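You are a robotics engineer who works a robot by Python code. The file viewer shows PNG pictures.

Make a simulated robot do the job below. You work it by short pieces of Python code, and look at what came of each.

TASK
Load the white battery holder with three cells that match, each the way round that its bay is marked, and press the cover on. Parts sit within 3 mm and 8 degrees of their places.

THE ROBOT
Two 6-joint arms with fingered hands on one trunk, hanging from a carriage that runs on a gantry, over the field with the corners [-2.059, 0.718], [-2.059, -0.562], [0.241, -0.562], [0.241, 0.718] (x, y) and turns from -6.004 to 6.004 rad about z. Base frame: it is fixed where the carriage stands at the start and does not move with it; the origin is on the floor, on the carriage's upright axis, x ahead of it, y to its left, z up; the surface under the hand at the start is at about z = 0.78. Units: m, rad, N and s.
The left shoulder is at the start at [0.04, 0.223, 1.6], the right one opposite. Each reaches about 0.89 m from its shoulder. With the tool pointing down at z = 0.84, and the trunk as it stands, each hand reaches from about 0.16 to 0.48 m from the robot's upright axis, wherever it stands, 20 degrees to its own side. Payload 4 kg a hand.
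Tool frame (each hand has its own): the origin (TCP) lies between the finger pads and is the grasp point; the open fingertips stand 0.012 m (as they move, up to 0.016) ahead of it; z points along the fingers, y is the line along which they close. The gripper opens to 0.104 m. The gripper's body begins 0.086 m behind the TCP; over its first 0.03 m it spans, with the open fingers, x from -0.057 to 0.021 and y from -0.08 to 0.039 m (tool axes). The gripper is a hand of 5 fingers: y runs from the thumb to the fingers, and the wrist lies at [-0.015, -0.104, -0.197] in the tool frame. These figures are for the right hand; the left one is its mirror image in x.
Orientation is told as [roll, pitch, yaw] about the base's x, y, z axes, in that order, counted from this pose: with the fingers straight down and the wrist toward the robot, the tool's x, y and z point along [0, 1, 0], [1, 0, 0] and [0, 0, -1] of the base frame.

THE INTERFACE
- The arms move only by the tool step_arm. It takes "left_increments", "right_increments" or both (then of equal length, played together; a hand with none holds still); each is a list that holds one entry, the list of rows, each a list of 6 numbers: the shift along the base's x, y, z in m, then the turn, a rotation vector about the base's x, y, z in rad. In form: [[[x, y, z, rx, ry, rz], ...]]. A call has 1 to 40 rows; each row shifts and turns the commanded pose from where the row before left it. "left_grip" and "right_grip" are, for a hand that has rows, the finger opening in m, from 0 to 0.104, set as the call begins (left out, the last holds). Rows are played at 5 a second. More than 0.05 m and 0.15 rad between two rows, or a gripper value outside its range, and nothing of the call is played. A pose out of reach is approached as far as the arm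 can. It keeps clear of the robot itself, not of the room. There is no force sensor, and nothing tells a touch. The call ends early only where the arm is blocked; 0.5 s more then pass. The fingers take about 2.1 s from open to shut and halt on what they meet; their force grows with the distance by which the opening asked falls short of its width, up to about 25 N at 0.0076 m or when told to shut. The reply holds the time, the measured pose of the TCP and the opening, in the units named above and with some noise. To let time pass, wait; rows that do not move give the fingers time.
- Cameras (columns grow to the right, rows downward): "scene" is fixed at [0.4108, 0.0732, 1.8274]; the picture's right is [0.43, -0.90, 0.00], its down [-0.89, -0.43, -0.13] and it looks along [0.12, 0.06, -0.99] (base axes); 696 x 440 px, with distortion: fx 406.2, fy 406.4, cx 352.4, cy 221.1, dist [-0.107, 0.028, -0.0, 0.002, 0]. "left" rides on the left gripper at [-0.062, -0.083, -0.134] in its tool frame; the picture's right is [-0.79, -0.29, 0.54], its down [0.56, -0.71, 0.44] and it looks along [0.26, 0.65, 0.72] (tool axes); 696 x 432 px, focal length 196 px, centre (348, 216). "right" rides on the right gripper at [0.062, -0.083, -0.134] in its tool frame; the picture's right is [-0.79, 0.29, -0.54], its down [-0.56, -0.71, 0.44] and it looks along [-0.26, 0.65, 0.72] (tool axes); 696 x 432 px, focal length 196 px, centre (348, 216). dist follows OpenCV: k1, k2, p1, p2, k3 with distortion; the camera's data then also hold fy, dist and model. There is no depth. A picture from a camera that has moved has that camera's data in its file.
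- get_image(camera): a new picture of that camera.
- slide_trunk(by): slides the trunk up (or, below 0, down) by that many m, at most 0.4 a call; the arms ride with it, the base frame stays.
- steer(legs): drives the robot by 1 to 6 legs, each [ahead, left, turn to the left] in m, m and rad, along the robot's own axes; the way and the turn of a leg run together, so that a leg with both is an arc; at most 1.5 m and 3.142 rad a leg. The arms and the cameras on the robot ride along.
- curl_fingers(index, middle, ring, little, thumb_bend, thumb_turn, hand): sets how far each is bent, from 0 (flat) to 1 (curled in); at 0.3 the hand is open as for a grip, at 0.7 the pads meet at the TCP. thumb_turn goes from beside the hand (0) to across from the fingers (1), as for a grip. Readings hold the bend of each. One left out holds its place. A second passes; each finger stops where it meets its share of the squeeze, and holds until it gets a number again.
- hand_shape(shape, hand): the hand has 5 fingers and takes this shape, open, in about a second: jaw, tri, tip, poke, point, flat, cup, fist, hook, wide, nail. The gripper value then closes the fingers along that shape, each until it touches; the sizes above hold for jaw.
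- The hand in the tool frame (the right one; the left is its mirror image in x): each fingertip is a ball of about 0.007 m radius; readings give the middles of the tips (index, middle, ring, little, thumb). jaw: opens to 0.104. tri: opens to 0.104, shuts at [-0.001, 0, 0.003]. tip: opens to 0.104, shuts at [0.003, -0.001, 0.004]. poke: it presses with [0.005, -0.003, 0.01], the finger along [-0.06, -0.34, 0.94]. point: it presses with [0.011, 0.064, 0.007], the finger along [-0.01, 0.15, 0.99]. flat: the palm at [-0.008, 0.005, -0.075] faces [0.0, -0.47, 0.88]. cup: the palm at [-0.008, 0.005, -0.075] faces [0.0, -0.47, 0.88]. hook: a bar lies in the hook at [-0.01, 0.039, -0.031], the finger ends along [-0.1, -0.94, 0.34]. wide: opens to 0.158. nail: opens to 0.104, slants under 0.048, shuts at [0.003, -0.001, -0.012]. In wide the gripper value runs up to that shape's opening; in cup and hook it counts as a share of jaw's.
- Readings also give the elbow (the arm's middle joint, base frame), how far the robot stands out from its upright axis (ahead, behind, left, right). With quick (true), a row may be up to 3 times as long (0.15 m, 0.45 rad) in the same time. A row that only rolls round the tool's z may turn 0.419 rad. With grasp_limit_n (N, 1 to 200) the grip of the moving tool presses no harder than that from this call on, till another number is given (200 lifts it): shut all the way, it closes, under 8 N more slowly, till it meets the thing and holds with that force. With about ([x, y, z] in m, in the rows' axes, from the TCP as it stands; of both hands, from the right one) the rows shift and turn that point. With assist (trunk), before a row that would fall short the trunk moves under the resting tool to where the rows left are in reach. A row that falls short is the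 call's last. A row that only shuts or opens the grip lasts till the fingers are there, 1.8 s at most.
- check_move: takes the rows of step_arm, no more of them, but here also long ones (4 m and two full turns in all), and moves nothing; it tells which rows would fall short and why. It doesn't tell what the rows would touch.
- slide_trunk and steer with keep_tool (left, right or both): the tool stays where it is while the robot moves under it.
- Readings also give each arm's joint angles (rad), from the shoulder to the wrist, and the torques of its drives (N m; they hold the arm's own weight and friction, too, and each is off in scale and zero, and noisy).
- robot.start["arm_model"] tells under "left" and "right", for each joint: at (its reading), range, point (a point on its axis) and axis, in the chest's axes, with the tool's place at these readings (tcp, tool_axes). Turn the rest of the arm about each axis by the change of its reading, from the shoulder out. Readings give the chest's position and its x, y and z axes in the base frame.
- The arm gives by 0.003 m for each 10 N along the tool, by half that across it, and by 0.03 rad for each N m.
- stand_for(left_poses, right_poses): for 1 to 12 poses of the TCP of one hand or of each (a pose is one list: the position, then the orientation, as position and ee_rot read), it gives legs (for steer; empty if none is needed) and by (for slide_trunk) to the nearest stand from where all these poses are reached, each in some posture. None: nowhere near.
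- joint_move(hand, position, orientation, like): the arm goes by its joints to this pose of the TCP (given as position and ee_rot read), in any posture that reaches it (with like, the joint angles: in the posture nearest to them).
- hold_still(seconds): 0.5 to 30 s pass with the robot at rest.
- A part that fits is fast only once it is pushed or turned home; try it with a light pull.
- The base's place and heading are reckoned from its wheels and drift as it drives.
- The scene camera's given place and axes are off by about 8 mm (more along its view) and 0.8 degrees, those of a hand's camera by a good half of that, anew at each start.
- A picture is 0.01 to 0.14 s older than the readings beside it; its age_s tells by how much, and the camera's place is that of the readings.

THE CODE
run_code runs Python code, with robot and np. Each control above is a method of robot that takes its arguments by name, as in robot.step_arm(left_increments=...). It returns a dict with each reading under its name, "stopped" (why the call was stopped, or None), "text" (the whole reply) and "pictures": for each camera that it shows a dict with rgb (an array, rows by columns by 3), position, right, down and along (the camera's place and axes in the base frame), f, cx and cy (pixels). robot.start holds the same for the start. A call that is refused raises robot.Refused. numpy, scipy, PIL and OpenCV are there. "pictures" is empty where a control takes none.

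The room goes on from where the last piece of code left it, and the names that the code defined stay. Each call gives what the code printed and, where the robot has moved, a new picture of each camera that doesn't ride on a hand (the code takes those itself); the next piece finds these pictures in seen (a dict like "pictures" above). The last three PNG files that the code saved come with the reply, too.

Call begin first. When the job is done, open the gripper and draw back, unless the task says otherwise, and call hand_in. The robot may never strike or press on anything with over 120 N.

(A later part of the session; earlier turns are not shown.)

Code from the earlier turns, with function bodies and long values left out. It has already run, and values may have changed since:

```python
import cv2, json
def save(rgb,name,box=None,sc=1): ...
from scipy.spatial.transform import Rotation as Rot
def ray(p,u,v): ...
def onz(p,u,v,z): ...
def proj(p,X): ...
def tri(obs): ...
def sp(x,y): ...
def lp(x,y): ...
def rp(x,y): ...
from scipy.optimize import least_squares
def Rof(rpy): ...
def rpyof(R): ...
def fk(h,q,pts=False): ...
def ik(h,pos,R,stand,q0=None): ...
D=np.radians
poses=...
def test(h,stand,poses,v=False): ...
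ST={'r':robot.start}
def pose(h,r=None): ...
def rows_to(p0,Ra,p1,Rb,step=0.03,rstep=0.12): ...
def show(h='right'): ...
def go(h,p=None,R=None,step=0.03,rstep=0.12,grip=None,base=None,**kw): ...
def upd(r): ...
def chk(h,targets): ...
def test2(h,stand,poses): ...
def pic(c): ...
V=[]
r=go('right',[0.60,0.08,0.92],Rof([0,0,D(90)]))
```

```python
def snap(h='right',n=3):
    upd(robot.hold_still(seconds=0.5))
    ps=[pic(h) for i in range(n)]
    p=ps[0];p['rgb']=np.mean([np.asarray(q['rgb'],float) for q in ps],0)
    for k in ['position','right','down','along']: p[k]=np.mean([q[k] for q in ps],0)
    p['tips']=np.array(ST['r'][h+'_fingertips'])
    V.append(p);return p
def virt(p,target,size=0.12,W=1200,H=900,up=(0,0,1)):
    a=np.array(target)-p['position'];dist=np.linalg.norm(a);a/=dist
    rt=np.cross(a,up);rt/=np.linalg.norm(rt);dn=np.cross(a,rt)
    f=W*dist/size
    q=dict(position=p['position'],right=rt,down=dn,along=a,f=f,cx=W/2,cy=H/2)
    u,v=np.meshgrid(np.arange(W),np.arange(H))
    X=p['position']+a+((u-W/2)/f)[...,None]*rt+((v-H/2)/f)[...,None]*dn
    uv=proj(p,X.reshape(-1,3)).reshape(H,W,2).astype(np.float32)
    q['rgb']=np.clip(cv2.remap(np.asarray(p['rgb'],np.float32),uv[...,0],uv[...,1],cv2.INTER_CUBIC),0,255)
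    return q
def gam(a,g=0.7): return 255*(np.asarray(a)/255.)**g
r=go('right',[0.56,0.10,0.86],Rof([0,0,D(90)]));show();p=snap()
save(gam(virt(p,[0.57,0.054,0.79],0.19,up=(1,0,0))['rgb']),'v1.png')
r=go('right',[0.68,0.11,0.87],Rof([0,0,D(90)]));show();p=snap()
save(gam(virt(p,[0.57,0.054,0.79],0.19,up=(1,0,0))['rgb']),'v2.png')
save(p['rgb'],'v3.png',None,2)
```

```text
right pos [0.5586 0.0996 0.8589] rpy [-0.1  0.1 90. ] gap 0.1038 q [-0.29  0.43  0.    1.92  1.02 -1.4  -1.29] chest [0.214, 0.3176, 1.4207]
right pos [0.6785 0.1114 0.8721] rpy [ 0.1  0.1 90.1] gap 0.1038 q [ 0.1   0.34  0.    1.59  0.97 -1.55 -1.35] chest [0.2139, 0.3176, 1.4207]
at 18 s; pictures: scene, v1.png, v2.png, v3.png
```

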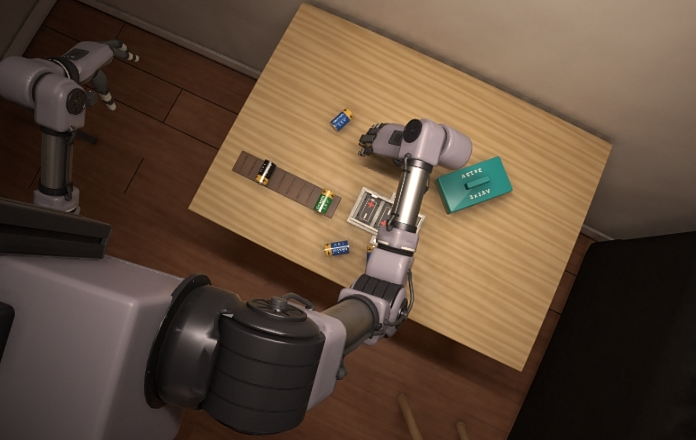

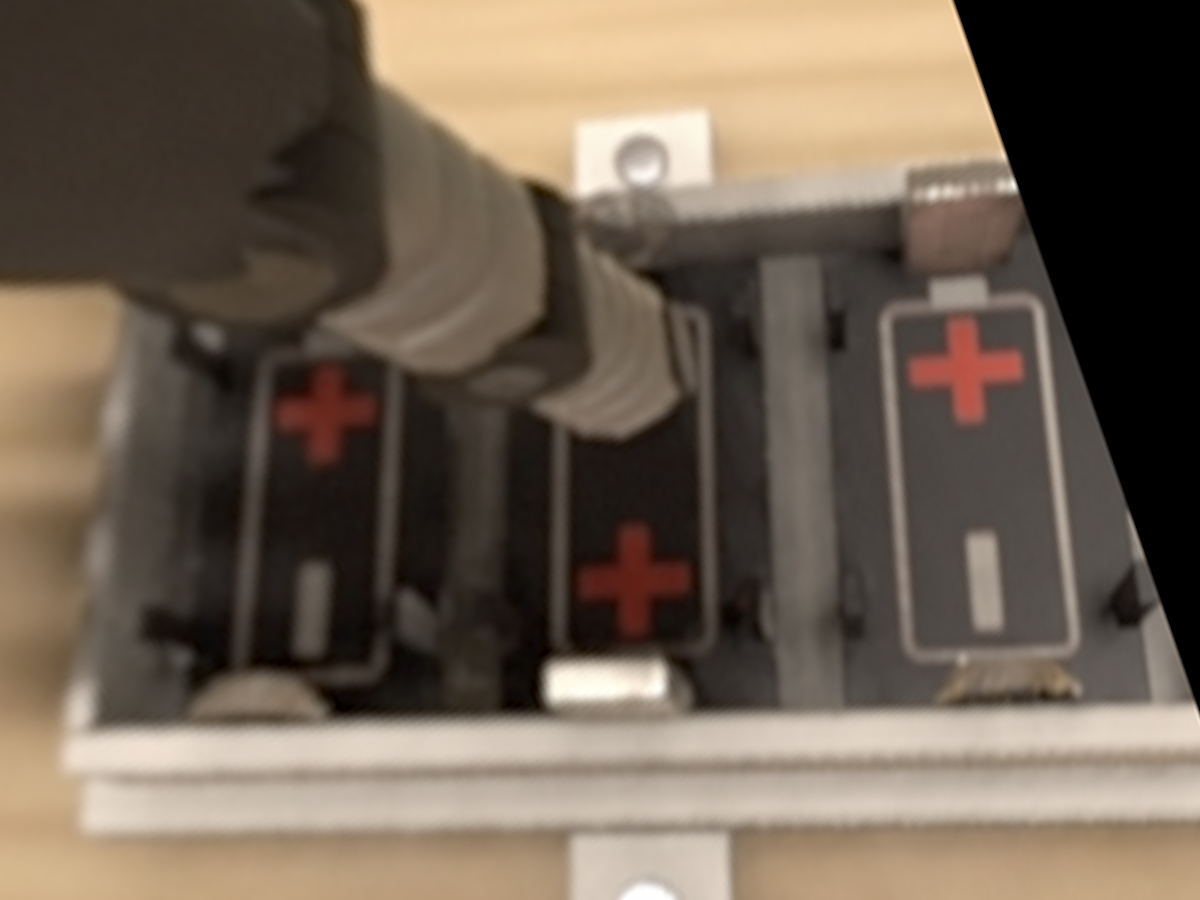

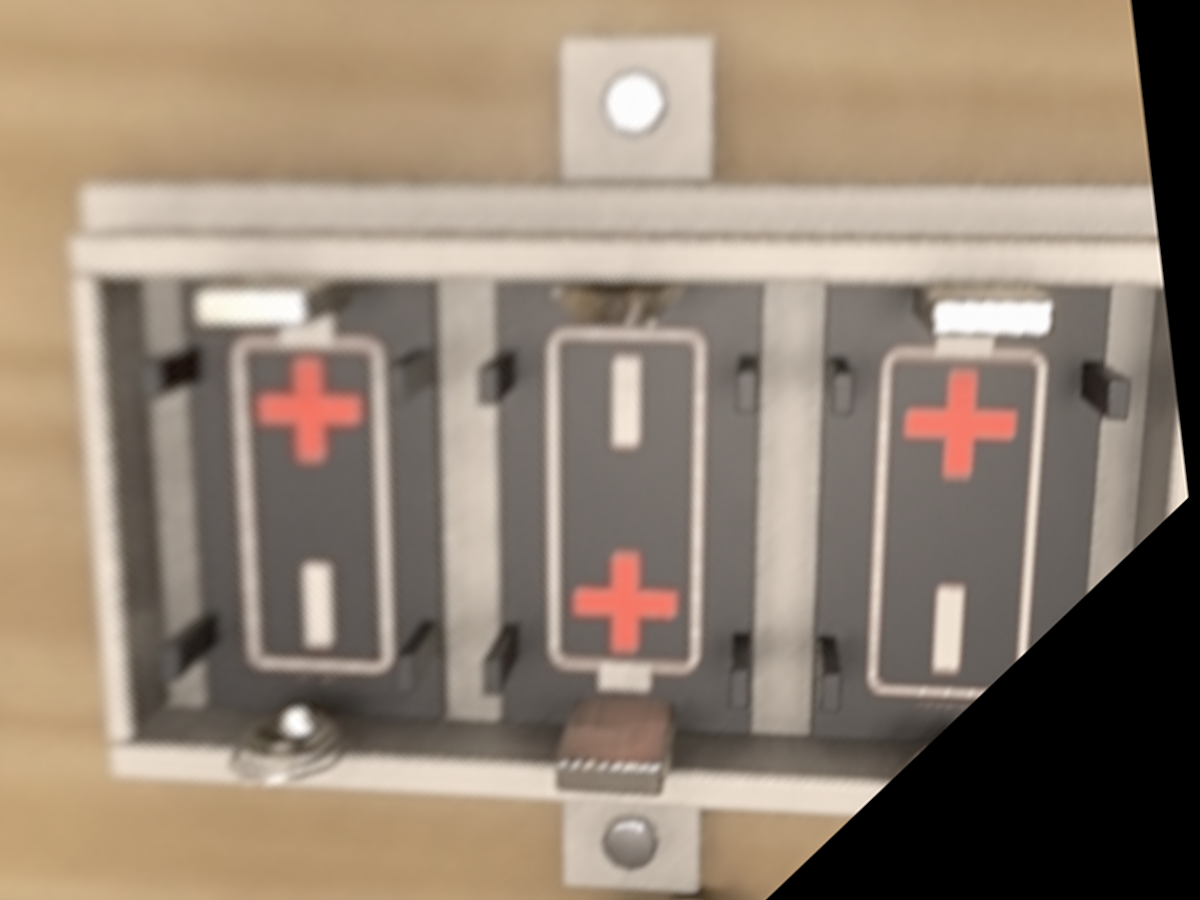

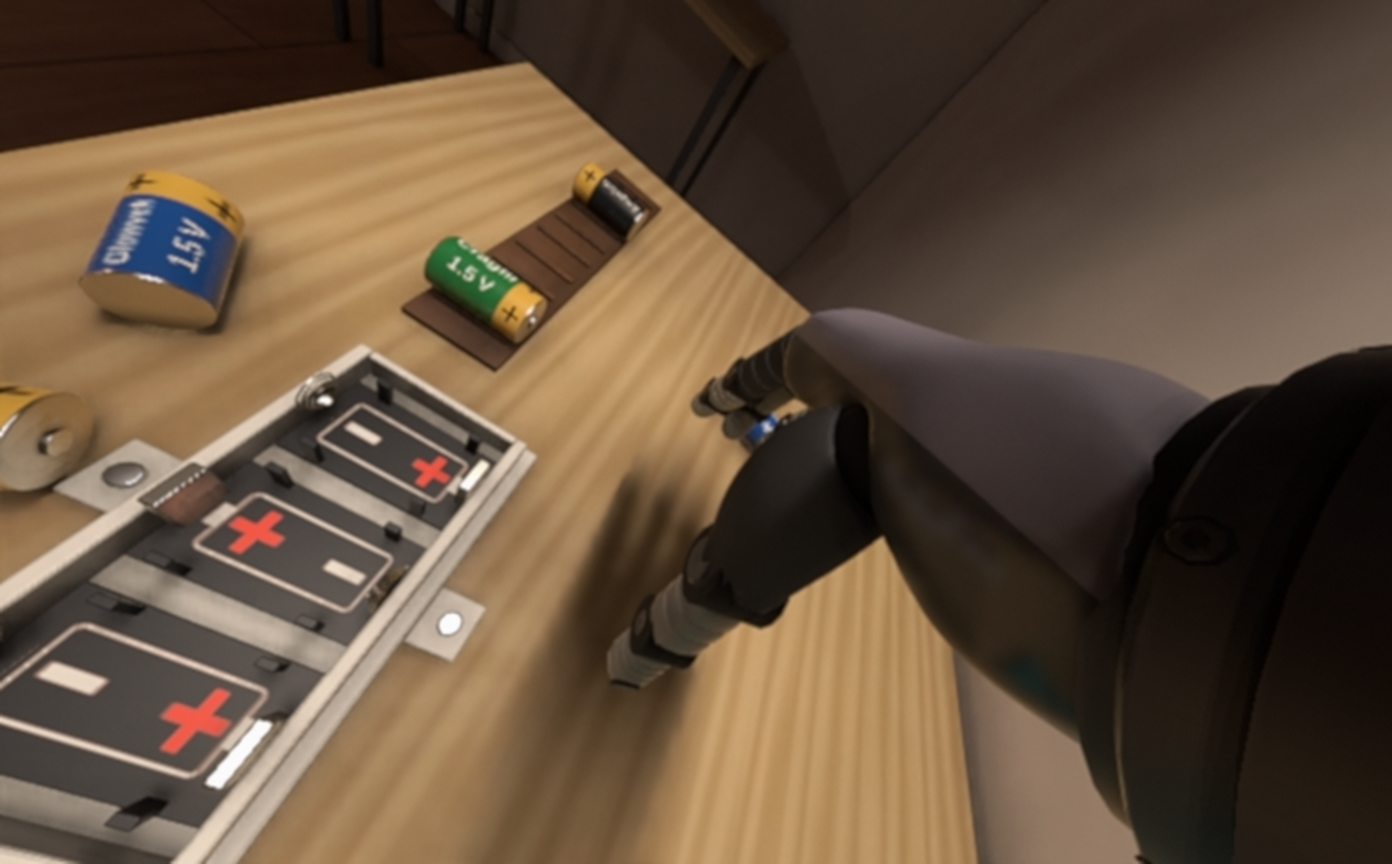

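```python
T=[([0.66,0.06,0.88],[0,0,90]),([0.64,0.03,0.90],[0,0,115]),([0.60,0.10,0.95],[0,0,125]),([0.66,0.10,0.90],[0,0,60]),([0.66,0.02,0.90],[0,0,30]),([0.60,-0.04,0.89],[0,0,10]),([0.54,-0.02,0.87],[0,0,30]),([0.56,-0.03,0.87],[0,0,70])]
chk('right',[(p,Rof(D(o))) for p,o in T])
for p_,o in T:
    r=go('right',p_,Rof(D(o)));show();snap()
def sheet(imgs,name,cols=3):
    h=max(i.shape[0] for i in imgs);w=max(i.shape[1] for i in imgs);n=len(imgs);rows=(n+cols-1)//cols
    A=np.zeros((rows*h,cols*w,3),np.uint8)
    for k,i in enumerate(imgs): A[k//cols*h:k//cols*h+i.shape[0],k%cols*w:k%cols*w+i.shape[1]]=np.clip(i,0,255)
    save(A,name)
sheet([np.asarray(v['rgb']) for v in V[5:]],'v1.png',2)
```

```text
every row is in reach
right fingertips at the last pose, as now bent (base frame): [[0.572, 0.026, 0.865], [0.592, 0.02, 0.864], [0.612, 0.013, 0.868], [0.633, 0.001, 0.886], [0.542, -0.087, 0.866]]
right pos [0.6627 0.0575 0.8791] rpy [-0.2  0.1 90. ] gap 0.1038 q [ 0.02  0.5   0.    1.63  1.13 -1.5  -1.36] chest [0.214, 0.3177, 1.4207]
right pos [0.6395 0.0315 0.8997] rpy [  0.3   0.1 114.7] gap 0.1038 q [ 0.08  0.54  0.    1.61  1.18 -1.8  -1.69] chest [0.2139, 0.3176, 1.4207]
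right pos [0.6016 0.0987 0.9498] rpy [ -0.1   0.2 125.4] gap 0.1038 q [ 0.02  0.41  0.    1.92  1.13 -2.01 -1.58] chest [0.2141, 0.3176, 1.4207]
right pos [0.6568 0.1    0.8991] rpy [ 0.3  0.  59.6] gap 0.1038 q [-0.16  0.42  0.    1.91  0.85 -1.24 -0.76] chest [0.214, 0.3175, 1.4207]
right pos [0.6616 0.02   0.9007] rpy [ 0.1  0.1 29.9] gap 0.1038 q [-0.33  0.57  0.    1.94  0.64 -0.92 -0.18] chest [0.214, 0.3177, 1.4207]
right pos [ 0.6    -0.0386  0.8903] rpy [ 0.1 -0.1  9.9] gap 0.1038 q [-0.63  0.68  0.    1.98  0.29 -0.67  0.44] chest [0.2141, 0.3177, 1.4207]
right pos [ 0.5398 -0.0205  0.8704] rpy [-0.5 -0.1 29.8] gap 0.1038 q [-0.78  0.73  0.    2.02  0.55 -0.51 -0.02] chest [0.2141, 0.3177, 1.4207]
right pos [ 0.5609 -0.0311  0.8689] rpy [ 0.  -0.2 70.2] gap 0.1038 q [-0.55  0.94  0.    1.85  1.46 -0.82 -1.14] chest [0.2139, 0.3177, 1.4207]
at 33 s; pictures: scene, v1.png
```

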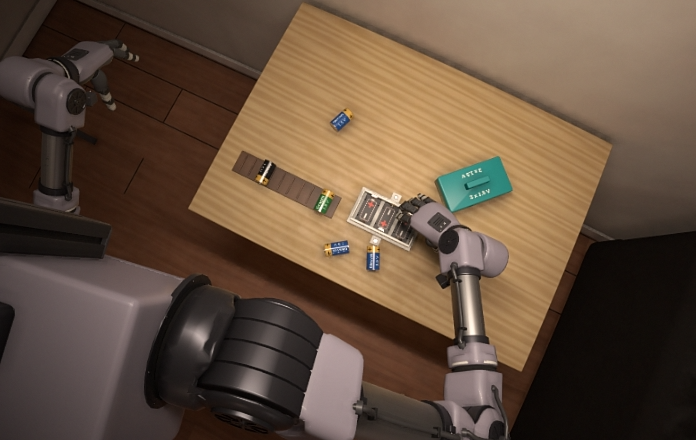

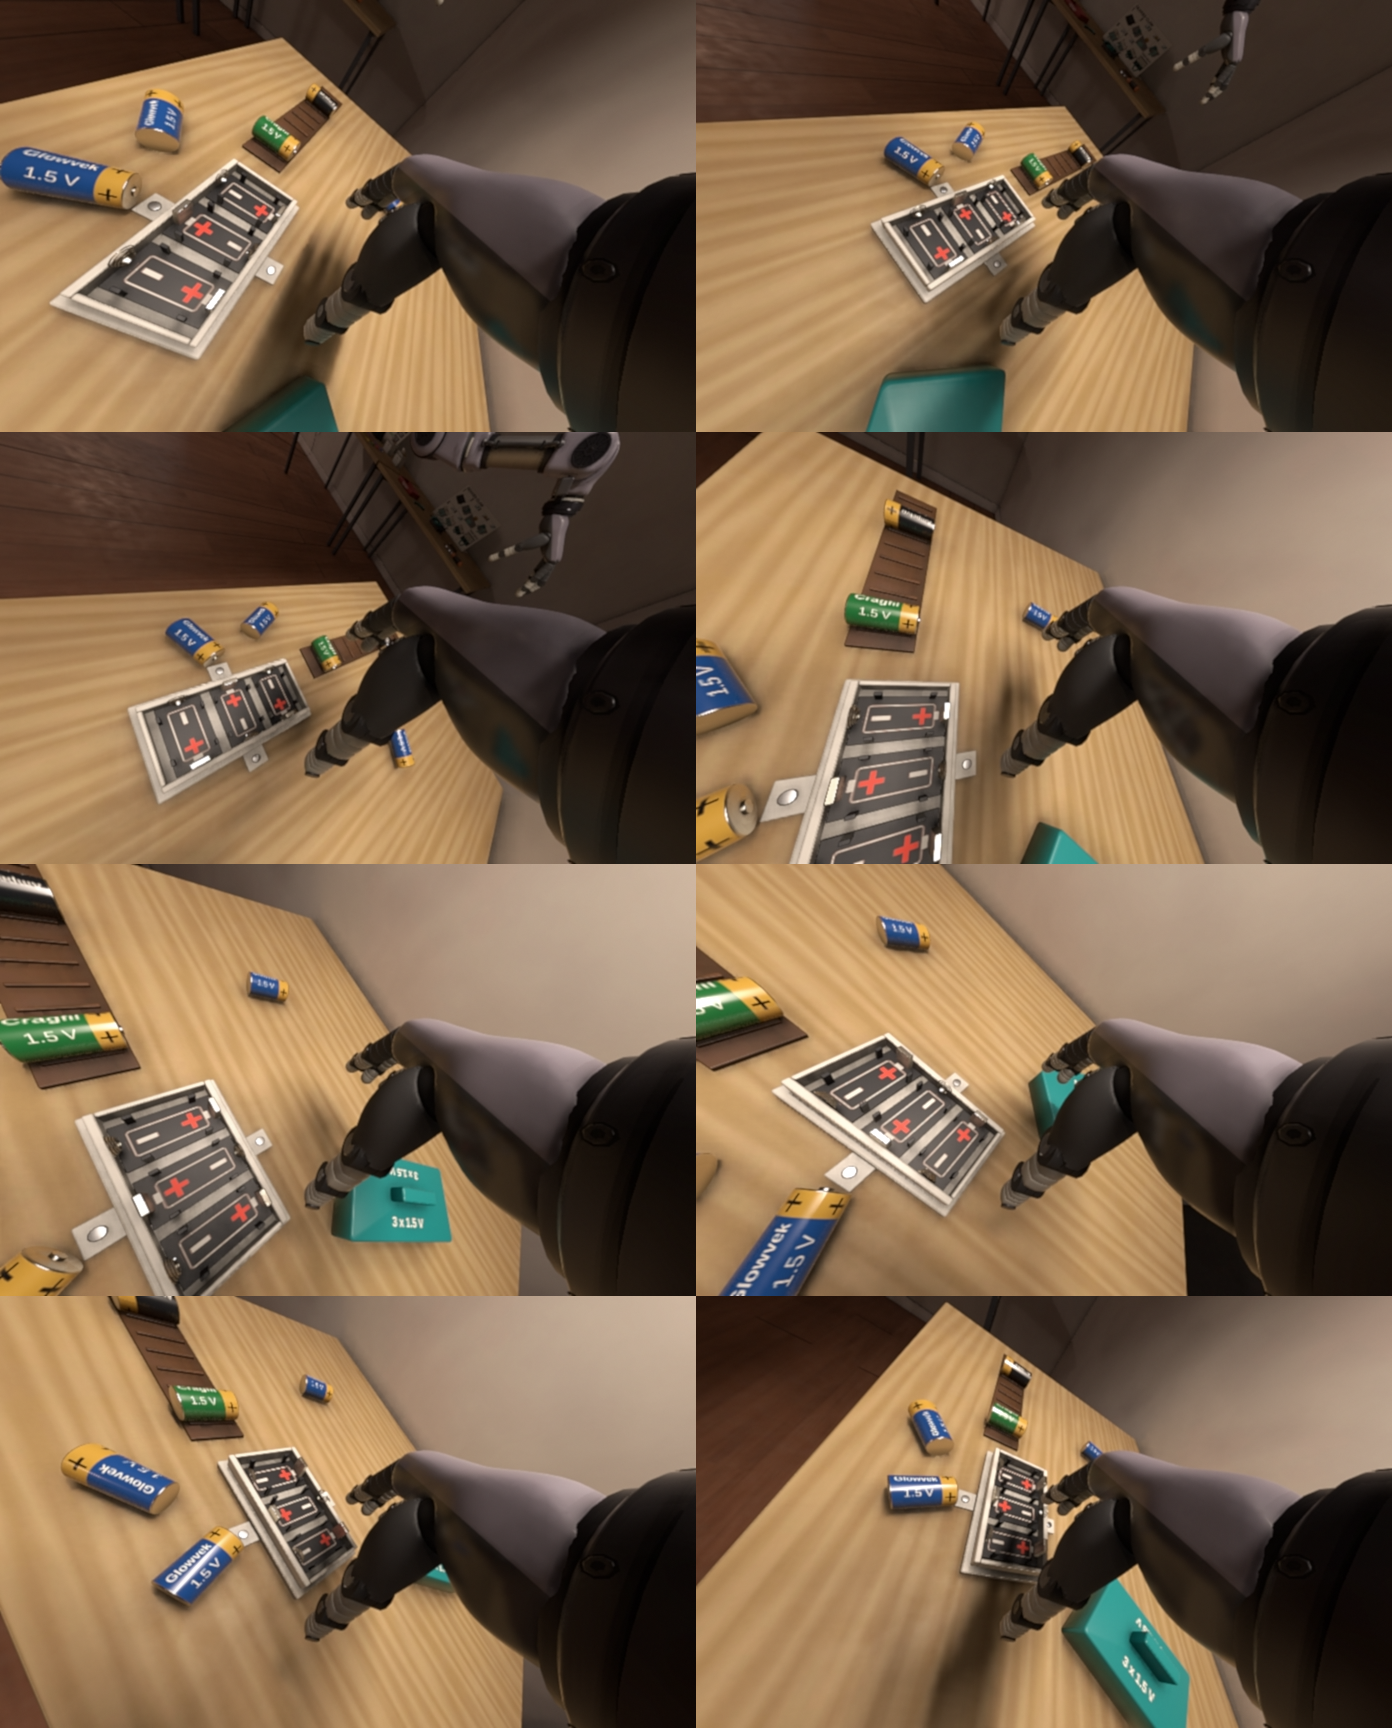

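```python
from scipy import ndimage as ndi
def top(p,x0,x1,y0,y1,z,res=0.0002):
    # picture: up=+x, right=-y
    xs=np.arange(x1,x0,-res);ys=np.arange(y1,y0,-res)
    Y,X=np.meshgrid(ys,xs)
    P=np.stack([X,Y,np.full_like(X,z)],-1)
    uv=proj(p,P.reshape(-1,3)).reshape(*X.shape,2).astype(np.float32)
    return cv2.remap(np.asarray(p['rgb'],np.float32),uv[...,0],uv[...,1],cv2.INTER_CUBIC),P
def marks(p,z=0.785):
    im,P=top(p,0.51,0.64,-0.04,0.15,z)
    red=(im[...,0]-im[...,1])/(im.sum(-1)+20)
    gb=(im[...,1]-im[...,2])/(im.sum(-1)+20)
    m=(red>0.14)&(gb<0.06)
    lab,n=ndi.label(m);out={}
    guess=dict(pL=(0.587,0.104),pM=(0.556,0.054),pR=(0.586,0.003))
    for i in range(1,n+1):
        a=(lab==i);area=a.sum()*0.04
        if 70<area<190:
            c=P[a].mean(0)
            for k,g in guess.items():
                if np.hypot(*(c[:2]-g))<0.016: out[k]=(c,area)
    g=im.mean(-1)
    for k,sg in (('L',-1),('M',1),('R',-1)):
        if 'p'+k in out:
            c=out['p'+k][0]+[sg*0.0325,0,0]
            w=(abs(P[...,0]-c[0])<0.0105)&(abs(P[...,1]-c[1])<0.006)
            lo,hi=np.percentile(g[w],20),np.percentile(g[w],95)
            lab,n=ndi.label(w&(g>(lo+hi)/2))
            if n==0: continue
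            i=1+np.argmax(np.bincount(lab.ravel())[1:]);a=lab==i;area=a.sum()*0.04
            if 45<area<100: out['m'+k]=(P[a].mean(0),area)
    return out,im
OBS=[];ims=[]
for i,p in enumerate(V):
    if i==0: continue
    o,im=marks(p);ims.append(im[::2,::2])
    print(i,{k:(np.round(c[:2]*1000,1).tolist(),round(a)) for k,(c,a) in o.items()})
    for k,(c,a) in o.items(): OBS.append((i,k,proj(p,c)[0]))
sheet(ims,'v1.png',3)
```

```text
1 {'pM': ([550.3, 54.0], 176), 'mM': ([583.4, 54.1], 65)}
2 {'pR': ([577.8, 0.4], 181), 'mR': ([543.8, 0.4], 59)}
3 {'pR': ([581.7, -3.4], 186), 'mR': ([547.5, -3.4], 60)}
4 {'pR': ([574.5, -2.1], 152), 'pM': ([543.0, 50.6], 177), 'mM': ([576.9, 50.4], 60), 'mR': ([540.8, -2.0], 59)}
5 {'pR': ([574.9, 1.9], 165), 'mR': ([541.0, 1.9], 62)}
6 {}
7 {'pR': ([575.6, -2.6], 170), 'mR': ([542.3, -2.7], 60)}
8 {'pR': ([578.3, -1.0], 172), 'pL': ([578.3, 104.2], 180), 'pM': ([546.7, 51.5], 159), 'mL': ([544.3, 104.1], 61), 'mM': ([580.3, 51.6], 60), 'mR': ([548.8, 2.4], 90)}
9 {'pL': ([581.1, 107.2], 187), 'pR': ([580.8, 1.8], 182), 'pM': ([549.4, 54.5], 165), 'mL': ([547.2, 107.1], 62), 'mM': ([583.4, 54.5], 62), 'mR': ([547.0, 1.9], 61)}
10 {'pM': ([553.7, 55.1], 171), 'mM': ([587.5, 55.0], 69)}
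11 {}
12 {}
at 33 s; pictures: v1.png
```

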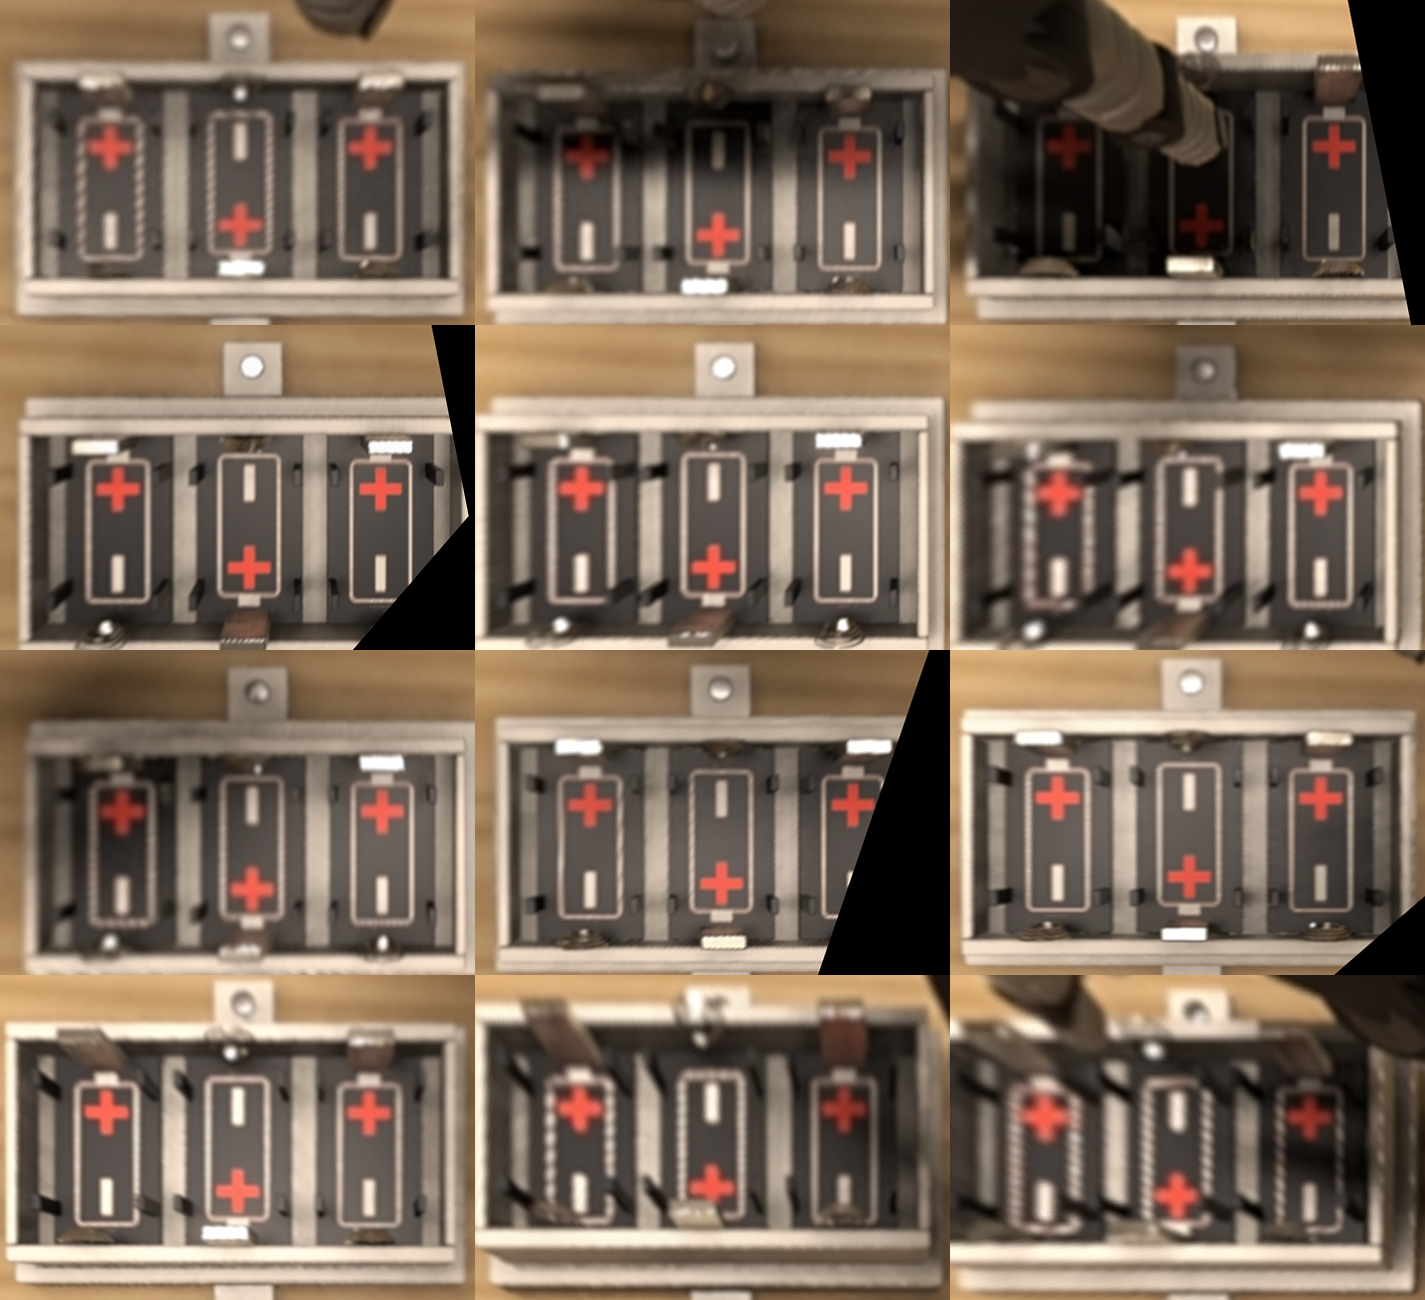

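```python
def marks(p,z=0.785,guess=None):
    im,P=top(p,0.51,0.64,-0.04,0.15,z)
    d=(im[...,0]-im[...,1])-1.0*np.abs(im[...,1]-im[...,2])
    out={}
    guess=guess or dict(pL=(0.580,0.105),pM=(0.549,0.053),pR=(0.580,0.0))
    for k,g in guess.items():
        w=(abs(P[...,0]-g[0])<0.017)&(abs(P[...,1]-g[1])<0.015)
        if (im.sum(-1)[w]<1).any(): continue
        hi=np.percentile(d[w],97)
        if hi<25: continue
        lab,n=ndi.label(w&(d>hi*0.5));i=1+np.argmax(np.bincount(lab.ravel())[1:]);a=lab==i
        if 100<a.sum()*0.04<200: out[k]=(P[a].mean(0),a.sum()*0.04)
    g=im.mean(-1)
    for k,sg in (('L',-1),('M',1),('R',-1)):
        if 'p'+k in out:
            c=out['p'+k][0]+[sg*0.0338,0,0]
            w=(abs(P[...,0]-c[0])<0.0095)&(abs(P[...,1]-c[1])<0.006)
            lo,hi=np.percentile(g[w],20),np.percentile(g[w],95)
            lab,n=ndi.label(w&(g>(lo+hi)/2))
            if n==0: continue
            i=1+np.argmax(np.bincount(lab.ravel())[1:]);a=lab==i;area=a.sum()*0.04
            if 45<area<85: out['m'+k]=(P[a].mean(0),area)
    return out,im
OBS=[]
for i,p in enumerate(V):
    if i==0: continue
    o,im=marks(p)
    print(i,{k:(np.round(c[:2]*1000,1).tolist(),round(a)) for k,(c,a) in o.items()})
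    for k,(c,a) in o.items():
        if (i,k) in [(3,'mM'),(3,'pL'),(11,'mL'),(11,'mR'),(11,'pM'),(12,'pM'),(12,'mL')]: continue
        OBS.append((i,k,proj(p,c)[0]))
def corr(p,c):
    B=np.c_[p['right'],p['down'],p['along']]
    U,_,Wt=np.linalg.svd(B);B=U@Wt
    q=dict(p);q['position']=p['position']+B@c[:3];B2=B@Rot.from_rotvec(c[3:6]).as_matrix()
    q['right'],q['down'],q['along']=B2.T
    if len(c)>6:q['f']=p['f']*(1+c[6])
    return q
names=sorted({k for _,k,_ in OBS})
def BA(usef=False):
    X0=np.array([tri([(V[i],*uv) for i,k,uv in OBS if k==n])[0] for n in names])
    def f(x):
        c=x[:7];X=x[7:].reshape(-1,3);Q={i:corr(V[i],c) for i in {o[0] for o in OBS}}
        return np.r_[np.concatenate([proj(Q[i],X[names.index(k)])[0]-uv for i,k,uv in OBS]),c[:3]/0.004*0.5,c[3:6]/0.008*0.5,c[6]/(0.02 if usef else 1e-5)*0.5]
    r=least_squares(f,np.r_[np.zeros(7),X0.ravel()],loss='soft_l1',x_scale=0.001)
    cov=np.linalg.inv(r.jac.T@r.jac)
    print('c',r.x[:7],'sd',np.sqrt(np.diag(cov))[:10]*0.6,'rms',np.sqrt(np.mean(r.fun[:-7]**2)))
    for n,X in zip(names,r.x[7:].reshape(-1,3)):print(n,X)
    return r
r1=BA(True);r0=BA(False)
res=r0.fun[:-7].reshape(-1,2)
for i in range(1,len(V)): print(i,np.round([res[j] for j,o in enumerate(OBS) if o[0]==i],1).tolist())
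```

```text
1 {'pL': ([581.1, 106.1], 151), 'pM': ([550.3, 54.0], 140), 'pR': ([581.1, 2.2], 146), 'mL': ([547.8, 106.0], 63), 'mM': ([583.4, 54.1], 64), 'mR': ([547.6, 2.1], 61)}
2 {'pL': ([576.6, 105.5], 154), 'pM': ([546.2, 52.9], 141), 'pR': ([577.2, 0.2], 132), 'mL': ([543.6, 105.4], 69), 'mM': ([577.0, 53.0], 68), 'mR': ([543.8, 0.4], 59)}
3 {'pL': ([581.4, 102.8], 156), 'pR': ([581.6, -3.6], 129), 'mL': ([547.9, 102.6], 70), 'mR': ([547.5, -3.4], 60)}
4 {'pL': ([574.5, 103.0], 141), 'pM': ([543.1, 50.5], 128), 'pR': ([574.5, -2.1], 119), 'mL': ([540.8, 103.0], 65), 'mM': ([577.0, 50.4], 60), 'mR': ([540.8, -2.0], 59)}
5 {'pL': ([574.8, 107.6], 166), 'pM': ([543.3, 54.7], 148), 'pR': ([574.8, 1.9], 133), 'mL': ([541.0, 107.6], 73), 'mM': ([577.2, 54.6], 65), 'mR': ([541.0, 1.9], 62)}
6 {'pL': ([572.8, 106.7], 175), 'pM': ([541.7, 54.3], 166), 'pR': ([572.9, 1.9], 150), 'mL': ([539.4, 106.7], 78), 'mM': ([575.3, 54.2], 71), 'mR': ([539.4, 2.0], 66)}
7 {'pL': ([575.3, 101.1], 164), 'pM': ([544.4, 49.3], 151), 'pR': ([575.5, -2.7], 135), 'mL': ([541.7, 101.3], 69), 'mM': ([577.5, 49.2], 63), 'mR': ([542.3, -2.7], 60)}
8 {'pL': ([578.1, 104.2], 135), 'pM': ([546.8, 51.6], 128), 'mL': ([544.3, 104.1], 61), 'mM': ([580.3, 51.6], 60)}
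9 {'pL': ([581.1, 107.2], 146), 'pM': ([549.5, 54.5], 127), 'pR': ([580.8, 1.9], 133), 'mL': ([547.2, 107.1], 62), 'mM': ([583.4, 54.5], 62), 'mR': ([547.0, 1.9], 61)}
10 {'pL': ([585.3, 107.6], 161), 'pM': ([553.7, 55.1], 148), 'pR': ([585.0, 2.6], 147), 'mL': ([551.5, 107.5], 67), 'mM': ([587.5, 55.0], 69), 'mR': ([551.1, 2.6], 63)}
11 {'pL': ([586.7, 108.2], 182), 'pM': ([556.1, 55.3], 146), 'pR': ([586.4, 2.9], 166), 'mL': ([552.9, 108.2], 76), 'mM': ([589.1, 55.4], 78), 'mR': ([553.9, 2.6], 55)}
12 {'pL': ([583.5, 112.0], 187), 'pM': ([551.8, 59.5], 169), 'pR': ([582.9, 6.6], 159), 'mL': ([549.5, 112.2], 83), 'mM': ([585.5, 59.2], 79), 'mR': ([548.7, 6.3], 68)}
c [ 0.0037 -0.0014  0.0007 -0.0138 -0.0029 -0.0125 -0.0015] sd [0.0028 0.0023 0.0035 0.0028 0.003  0.0024 0.0044 0.0003 0.0004 0.0051] rms 0.6534824859848157
mL [0.5486 0.0984 0.7973]
mM [0.5829 0.0486 0.7972]
mR [ 0.5488 -0.0016  0.7978]
pL [0.5806 0.0988 0.7964]
pM [0.5509 0.0485 0.7979]
pR [ 0.5809 -0.0015  0.7983]
c [ 0.0037 -0.0014  0.0007 -0.0145 -0.0034 -0.0127 -0.    ] sd [0.0027 0.0022 0.0035 0.0022 0.0025 0.0023 0.     0.0003 0.0004 0.005 ] rms 0.6499204080604403
mL [0.5486 0.0984 0.797 ]
mM [0.5829 0.0486 0.797 ]
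mR [ 0.5488 -0.0016  0.7977]
pL [0.5806 0.0989 0.7961]
pM [0.5509 0.0485 0.7977]
pR [ 0.5809 -0.0015  0.7982]
1 [[-0.2, 0.3], [-0.2, 0.2], [-0.2, 0.1], [0.1, 0.4], [-0.2, 0.2], [-0.0, -0.2]]
2 [[0.4, 0.9], [0.2, 0.5], [0.4, 0.2], [0.2, 0.7], [1.8, 1.5], [0.3, 0.3]]
3 [[-0.1, -3.2], [-0.3, -1.2], [0.4, -3.0]]
4 [[0.3, -0.5], [-0.3, -0.6], [-0.2, -0.3], [-0.0, -0.7], [-0.0, -0.6], [-0.4, -0.3]]
5 [[-0.2, 0.9], [-0.4, 0.7], [-0.5, 1.3], [-0.3, 0.6], [-0.4, 1.0], [-0.8, 1.3]]
6 [[0.4, 0.8], [0.4, 0.3], [0.1, 1.0], [0.4, 0.3], [0.2, 0.7], [-0.1, 0.7]]
7 [[-0.1, -0.5], [-0.1, -0.8], [-0.2, -0.9], [0.0, -0.4], [-0.0, -0.6], [-0.2, -1.1]]
8 [[-0.1, 0.0], [0.3, -0.4], [0.3, 0.1], [-0.1, -0.4]]
9 [[-0.2, 0.7], [0.3, 0.3], [-0.1, 0.1], [0.4, 0.6], [-0.4, 0.6], [0.2, -0.2]]
10 [[-0.6, -0.1], [-0.2, -0.3], [0.1, -0.2], [-0.3, -0.2], [-0.4, -0.1], [-0.0, -0.2]]
11 [[0.4, -0.7], [1.0, -0.6], [0.4, -0.7]]
12 [[-0.0, -0.0], [0.4, 0.7], [0.1, 0.3], [0.4, 0.6]]
at 33 s; pictures: none, as the robot has not moved
```

```python
def Ry(yaw,ax=0,ay=0):
    # tool pointing down with yaw, then turned about base x by ax, about base y by ay (deg)
    return Rot.from_euler('y',D(ay)).as_matrix()@Rot.from_euler('x',D(ax)).as_matrix()@Rof([0,0,D(yaw)])
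T=[([0.62,0.05,0.90],Ry(80,0,-25)),([0.56,0.05,0.90],Ry(80,0,25)),([0.63,0.10,0.90],Ry(80,20,0)),([0.62,-0.02,0.90],Ry(80,-25,0)),([0.63,-0.04,0.91],Ry(40,-25,0)),([0.60,-0.02,0.91],Ry(20,0,20))]
for p_,R_ in T:
    q,e,m=ik('right',p_,R_,(0.214,0.3177,0.184,1.4207),q0=[0,0.5,0,1.8,1,-1.3,-1]);_,_,P=fk('right',q,True);print(np.round(q,2),round(e,4),np.round(P[:,2]+1.4207,2))
chk('right',[([0.58,0.0,0.92],Ry(70))]+T)
```

```text
[-0.5   0.69  0.    2.03  1.11 -0.74 -1.33] 0.0 [1.42 1.42 1.35 1.17 1.14 1.08 1.04]
[-0.12  0.59  0.    1.77  1.28 -1.66 -0.91] 0.0 [1.42 1.42 1.34 1.13 1.11 1.08 1.04]
[-0.15  0.62  0.    1.7   1.58 -1.22 -1.32] 0.0 [1.42 1.42 1.34 1.14 1.11 1.05 1.02]
[-0.19  0.53  0.    1.93  0.67 -1.51 -1.05] 0.0 [1.42 1.42 1.33 1.12 1.11 1.12 1.07]
[-0.38  0.53  0.    2.02  0.3  -1.14 -0.36] 0.0 [1.42 1.42 1.34 1.13 1.11 1.12 1.07]
[-0.39  0.74  0.    2.    0.75 -1.18  0.14] 0.0 [1.42 1.42 1.35 1.17 1.14 1.13 1.08]
every row is in reach
right fingertips at the last pose, as now bent (base frame): [[0.646, 0.01, 0.889], [0.654, -0.009, 0.886], [0.662, -0.029, 0.887], [0.672, -0.053, 0.902], [0.547, -0.04, 0.927]]
at 33 s; pictures: scene
```

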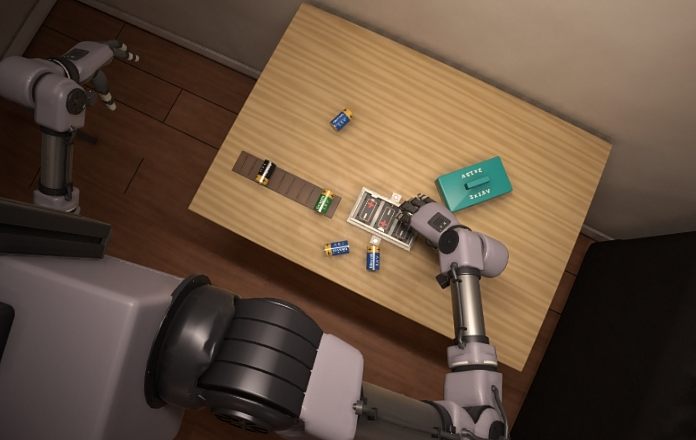

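```python
go('right',[0.58,0.0,0.92],Ry(70))
n0=len(V)
for p_,R_ in T:
    r=go('right',p_,R_);snap()
go('right',[0.60,0.0,0.92],Ry(40))
CAL=r0.x[:7].copy();ims=[]
G=dict(pL=(0.5806,0.0989),pM=(0.5509,0.0485),pR=(0.5809,-0.0015))
for i in range(n0,len(V)):
    q=corr(V[i],CAL);o,im=marks(q,0.797,G);ims.append(im[::2,::2])
    print(i,{k:(np.round(c[:2]*1000,1).tolist(),round(a)) for k,(c,a) in o.items()})
sheet(ims,'v1.png',3)
```

```text
13 {'pL': ([580.5, 97.9], 142), 'pM': ([550.9, 48.4], 122), 'pR': ([581.1, -1.7], 121), 'mL': ([548.5, 97.8], 62), 'mM': ([581.9, 48.4], 56), 'mR': ([548.0, -1.5], 53)}
14 {'pL': ([580.1, 98.3], 143), 'pM': ([551.2, 47.7], 143), 'pR': ([581.5, -3.2], 113), 'mL': ([548.1, 97.7], 66), 'mM': ([581.4, 50.0], 47), 'mR': ([545.2, -2.3], 80)}
15 {'pL': ([581.0, 100.1], 141), 'pM': ([550.9, 49.8], 120), 'mL': ([548.7, 100.0], 62), 'mM': ([583.4, 49.8], 56)}
16 {'pL': ([580.3, 98.0], 147), 'pM': ([551.0, 48.4], 140), 'pR': ([580.9, -1.1], 139), 'mL': ([548.5, 97.9], 64), 'mM': ([582.7, 48.6], 61), 'mR': ([549.0, -1.2], 58)}
17 {'pL': ([582.1, 98.1], 136), 'pM': ([552.5, 48.5], 120), 'pR': ([582.2, -1.3], 129), 'mL': ([550.2, 98.0], 56), 'mM': ([584.5, 48.5], 58), 'mR': ([550.5, -1.3], 55)}
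18 {'pL': ([579.4, 97.0], 152), 'pM': ([549.9, 47.1], 138), 'pR': ([579.9, -2.7], 141), 'mL': ([547.4, 96.8], 61), 'mM': ([581.9, 47.2], 61), 'mR': ([548.0, -2.9], 60)}
at 48 s; pictures: scene, v1.png
```

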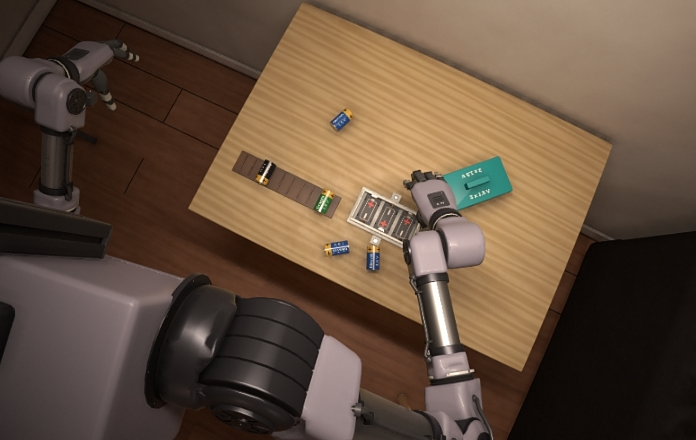

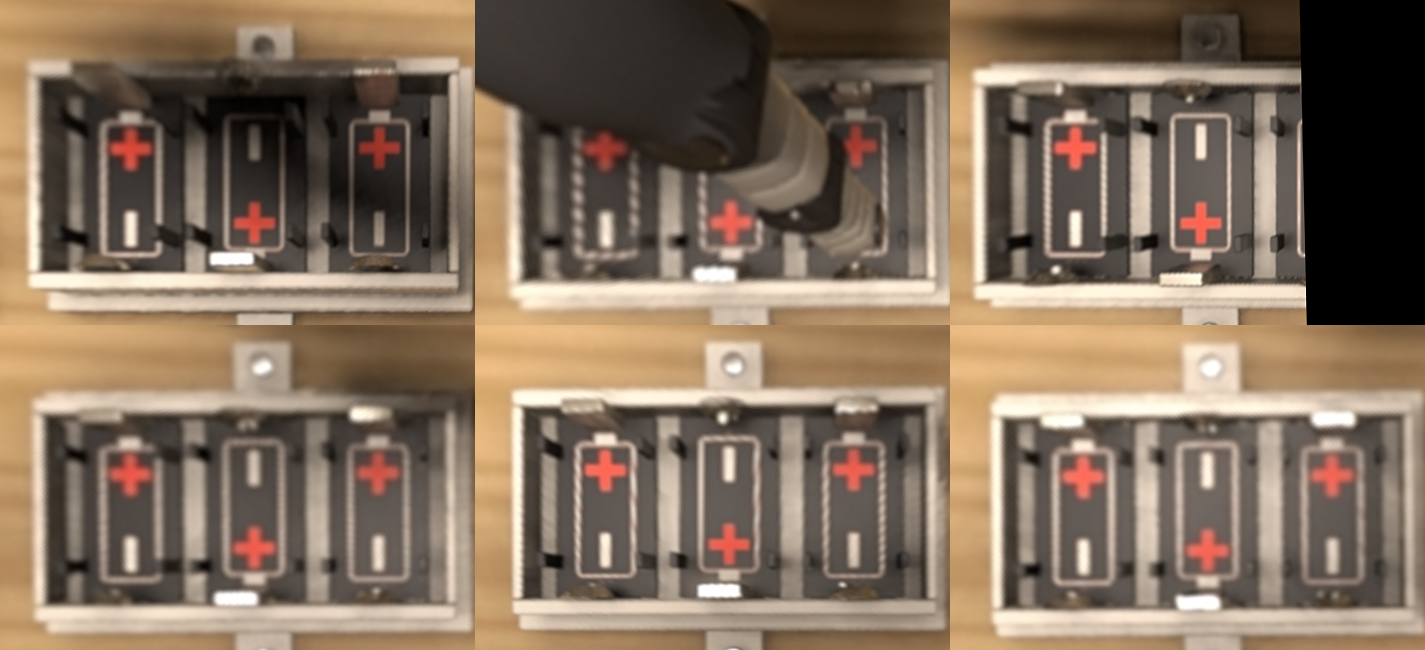

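```python
for i in range(n0,len(V)):
    q=corr(V[i],CAL);o,im=marks(q,0.797,G)
    for k,(c,a) in o.items():
        if (i,k) in [(14,'mM'),(14,'pR'),(14,'mR'),(14,'pL')]:continue
        OBS.append((i,k,proj(q,c)[0]))
OBS=[o for o in OBS if (o[0],o[1])!=(2,'mM')]
vi=sorted({o[0] for o in OBS})
def hpts(h):
    cx,cy,cz,yaw,pitch,a,b=h
    R=Rot.from_euler('z',yaw).as_matrix()
    L=dict(pL=(a,pitch),pM=(-a,0),pR=(a,-pitch),mL=(-b,pitch),mM=(b,0),mR=(-b,-pitch))
    return {k:R@[v[0],v[1],0]+[cx,cy,cz] for k,v in L.items()}
def f(x):
    c=x[:6];H=hpts(x[6:13]);E=x[13:].reshape(-1,6)
    Q={i:corr(corr(V[i],c),E[j]) for j,i in enumerate(vi)}
    return np.r_[np.concatenate([proj(Q[i],H[k])[0]-uv for i,k,uv in OBS])/0.2,c[:3]/0.004,c[3:6]/0.008,(E/([0.0005]*3+[0.002]*3)).ravel()]
rb=least_squares(f,np.r_[CAL[:6],0.566,0.0485,0.797,0,0.05,0.015,0.017,np.zeros(6*len(vi))],loss='soft_l1',x_scale=0.001)
sd=np.sqrt(np.diag(np.linalg.inv(rb.jac.T@rb.jac)))
print(rb.x[:13]);print(sd[:13]);print('rms px',0.2*np.sqrt(np.mean(rb.fun[:2*len(OBS)]**2)));E=rb.x[13:].reshape(-1,6);print(E.std(0))
CAL=rb.x[:6].copy();HP=rb.x[6:13].copy()
Q={i:corr(corr(V[i],CAL),E[j]) for j,i in enumerate(vi)}
for i in vi: print(i,Q[i]['position'])
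```

```text
[ 0.0035  0.0029 -0.0004  0.0009 -0.0023 -0.0042  0.5654  0.0484  0.7973  0.0035  0.05    0.0149  0.0172]
[0.0008 0.0007 0.0007 0.0023 0.0024 0.0025 0.0004 0.0004 0.0011 0.0028 0.0002 0.0001 0.0001]
rms px 0.12969742038865797
[0.0002 0.0004 0.0003 0.002  0.0009 0.0008]
1 [0.503  0.055  1.1175]
2 [ 0.5409 -0.0046  1.0537]
3 [0.5027 0.0156 0.9946]
4 [0.6219 0.0277 1.0072]
5 [ 0.6058 -0.0247  1.0144]
6 [ 0.6249 -0.0678  1.0353]
7 [ 0.6036 -0.0026  1.0849]
8 [0.5662 0.0558 1.0356]
9 [0.5597 0.0294 1.0372]
10 [0.5071 0.0041 1.0266]
11 [ 0.4385 -0.0121  1.0058]
12 [ 0.4786 -0.0906  1.0039]
13 [ 0.4993 -0.0209  0.9933]
14 [ 0.5539 -0.0233  1.0548]
15 [ 0.5601 -0.0141  1.002 ]
16 [ 0.5495 -0.0281  1.054 ]
17 [0.5311 0.0091 1.0371]
18 [0.554  0.0046 1.0724]
at 48 s; pictures: none, as the robot has not moved
```

```python
HC=HP[:3].copy()
def tile(views,target,size,name,W=460,H=460,cols=3,up=(0,0,1),g=0.7,pts=None,lines=None):
    out=[];qs=[]
    for p in views:
        q=virt(p,target,size,W,H,up);im=np.ascontiguousarray(gam(q['rgb'],g).astype(np.uint8))
        if pts is not None:
            for uv in proj(q,np.array(pts)): cv2.circle(im,tuple(int(round(a)) for a in uv),2,(0,255,0),-1)
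        if lines is not None:
            for ln in lines: cv2.polylines(im,[np.round(proj(q,np.array(ln))*8).astype(np.int32)],False,(0,255,0),1,cv2.LINE_AA,3)
        out.append(im);qs.append(q)
    sheet(out,name,cols);return qs
qa=tile([Q[i] for i in (4,5,6,7,9,15)],[0.532,0.0985,0.812],0.05,'v1.png',up=(0,1,0))
qb=tile([Q[i] for i in (3,10,11,12,13,17)],[0.598,-0.0015,0.812],0.05,'v2.png',up=(0,1,0))
qc=tile([Q[i] for i in (1,10,11,12,9,17)],[0.598,0.0485,0.812],0.05,'v3.png',up=(0,1,0))
```

```text
at 48 s; pictures: v1.png, v2.png, v3.png
```

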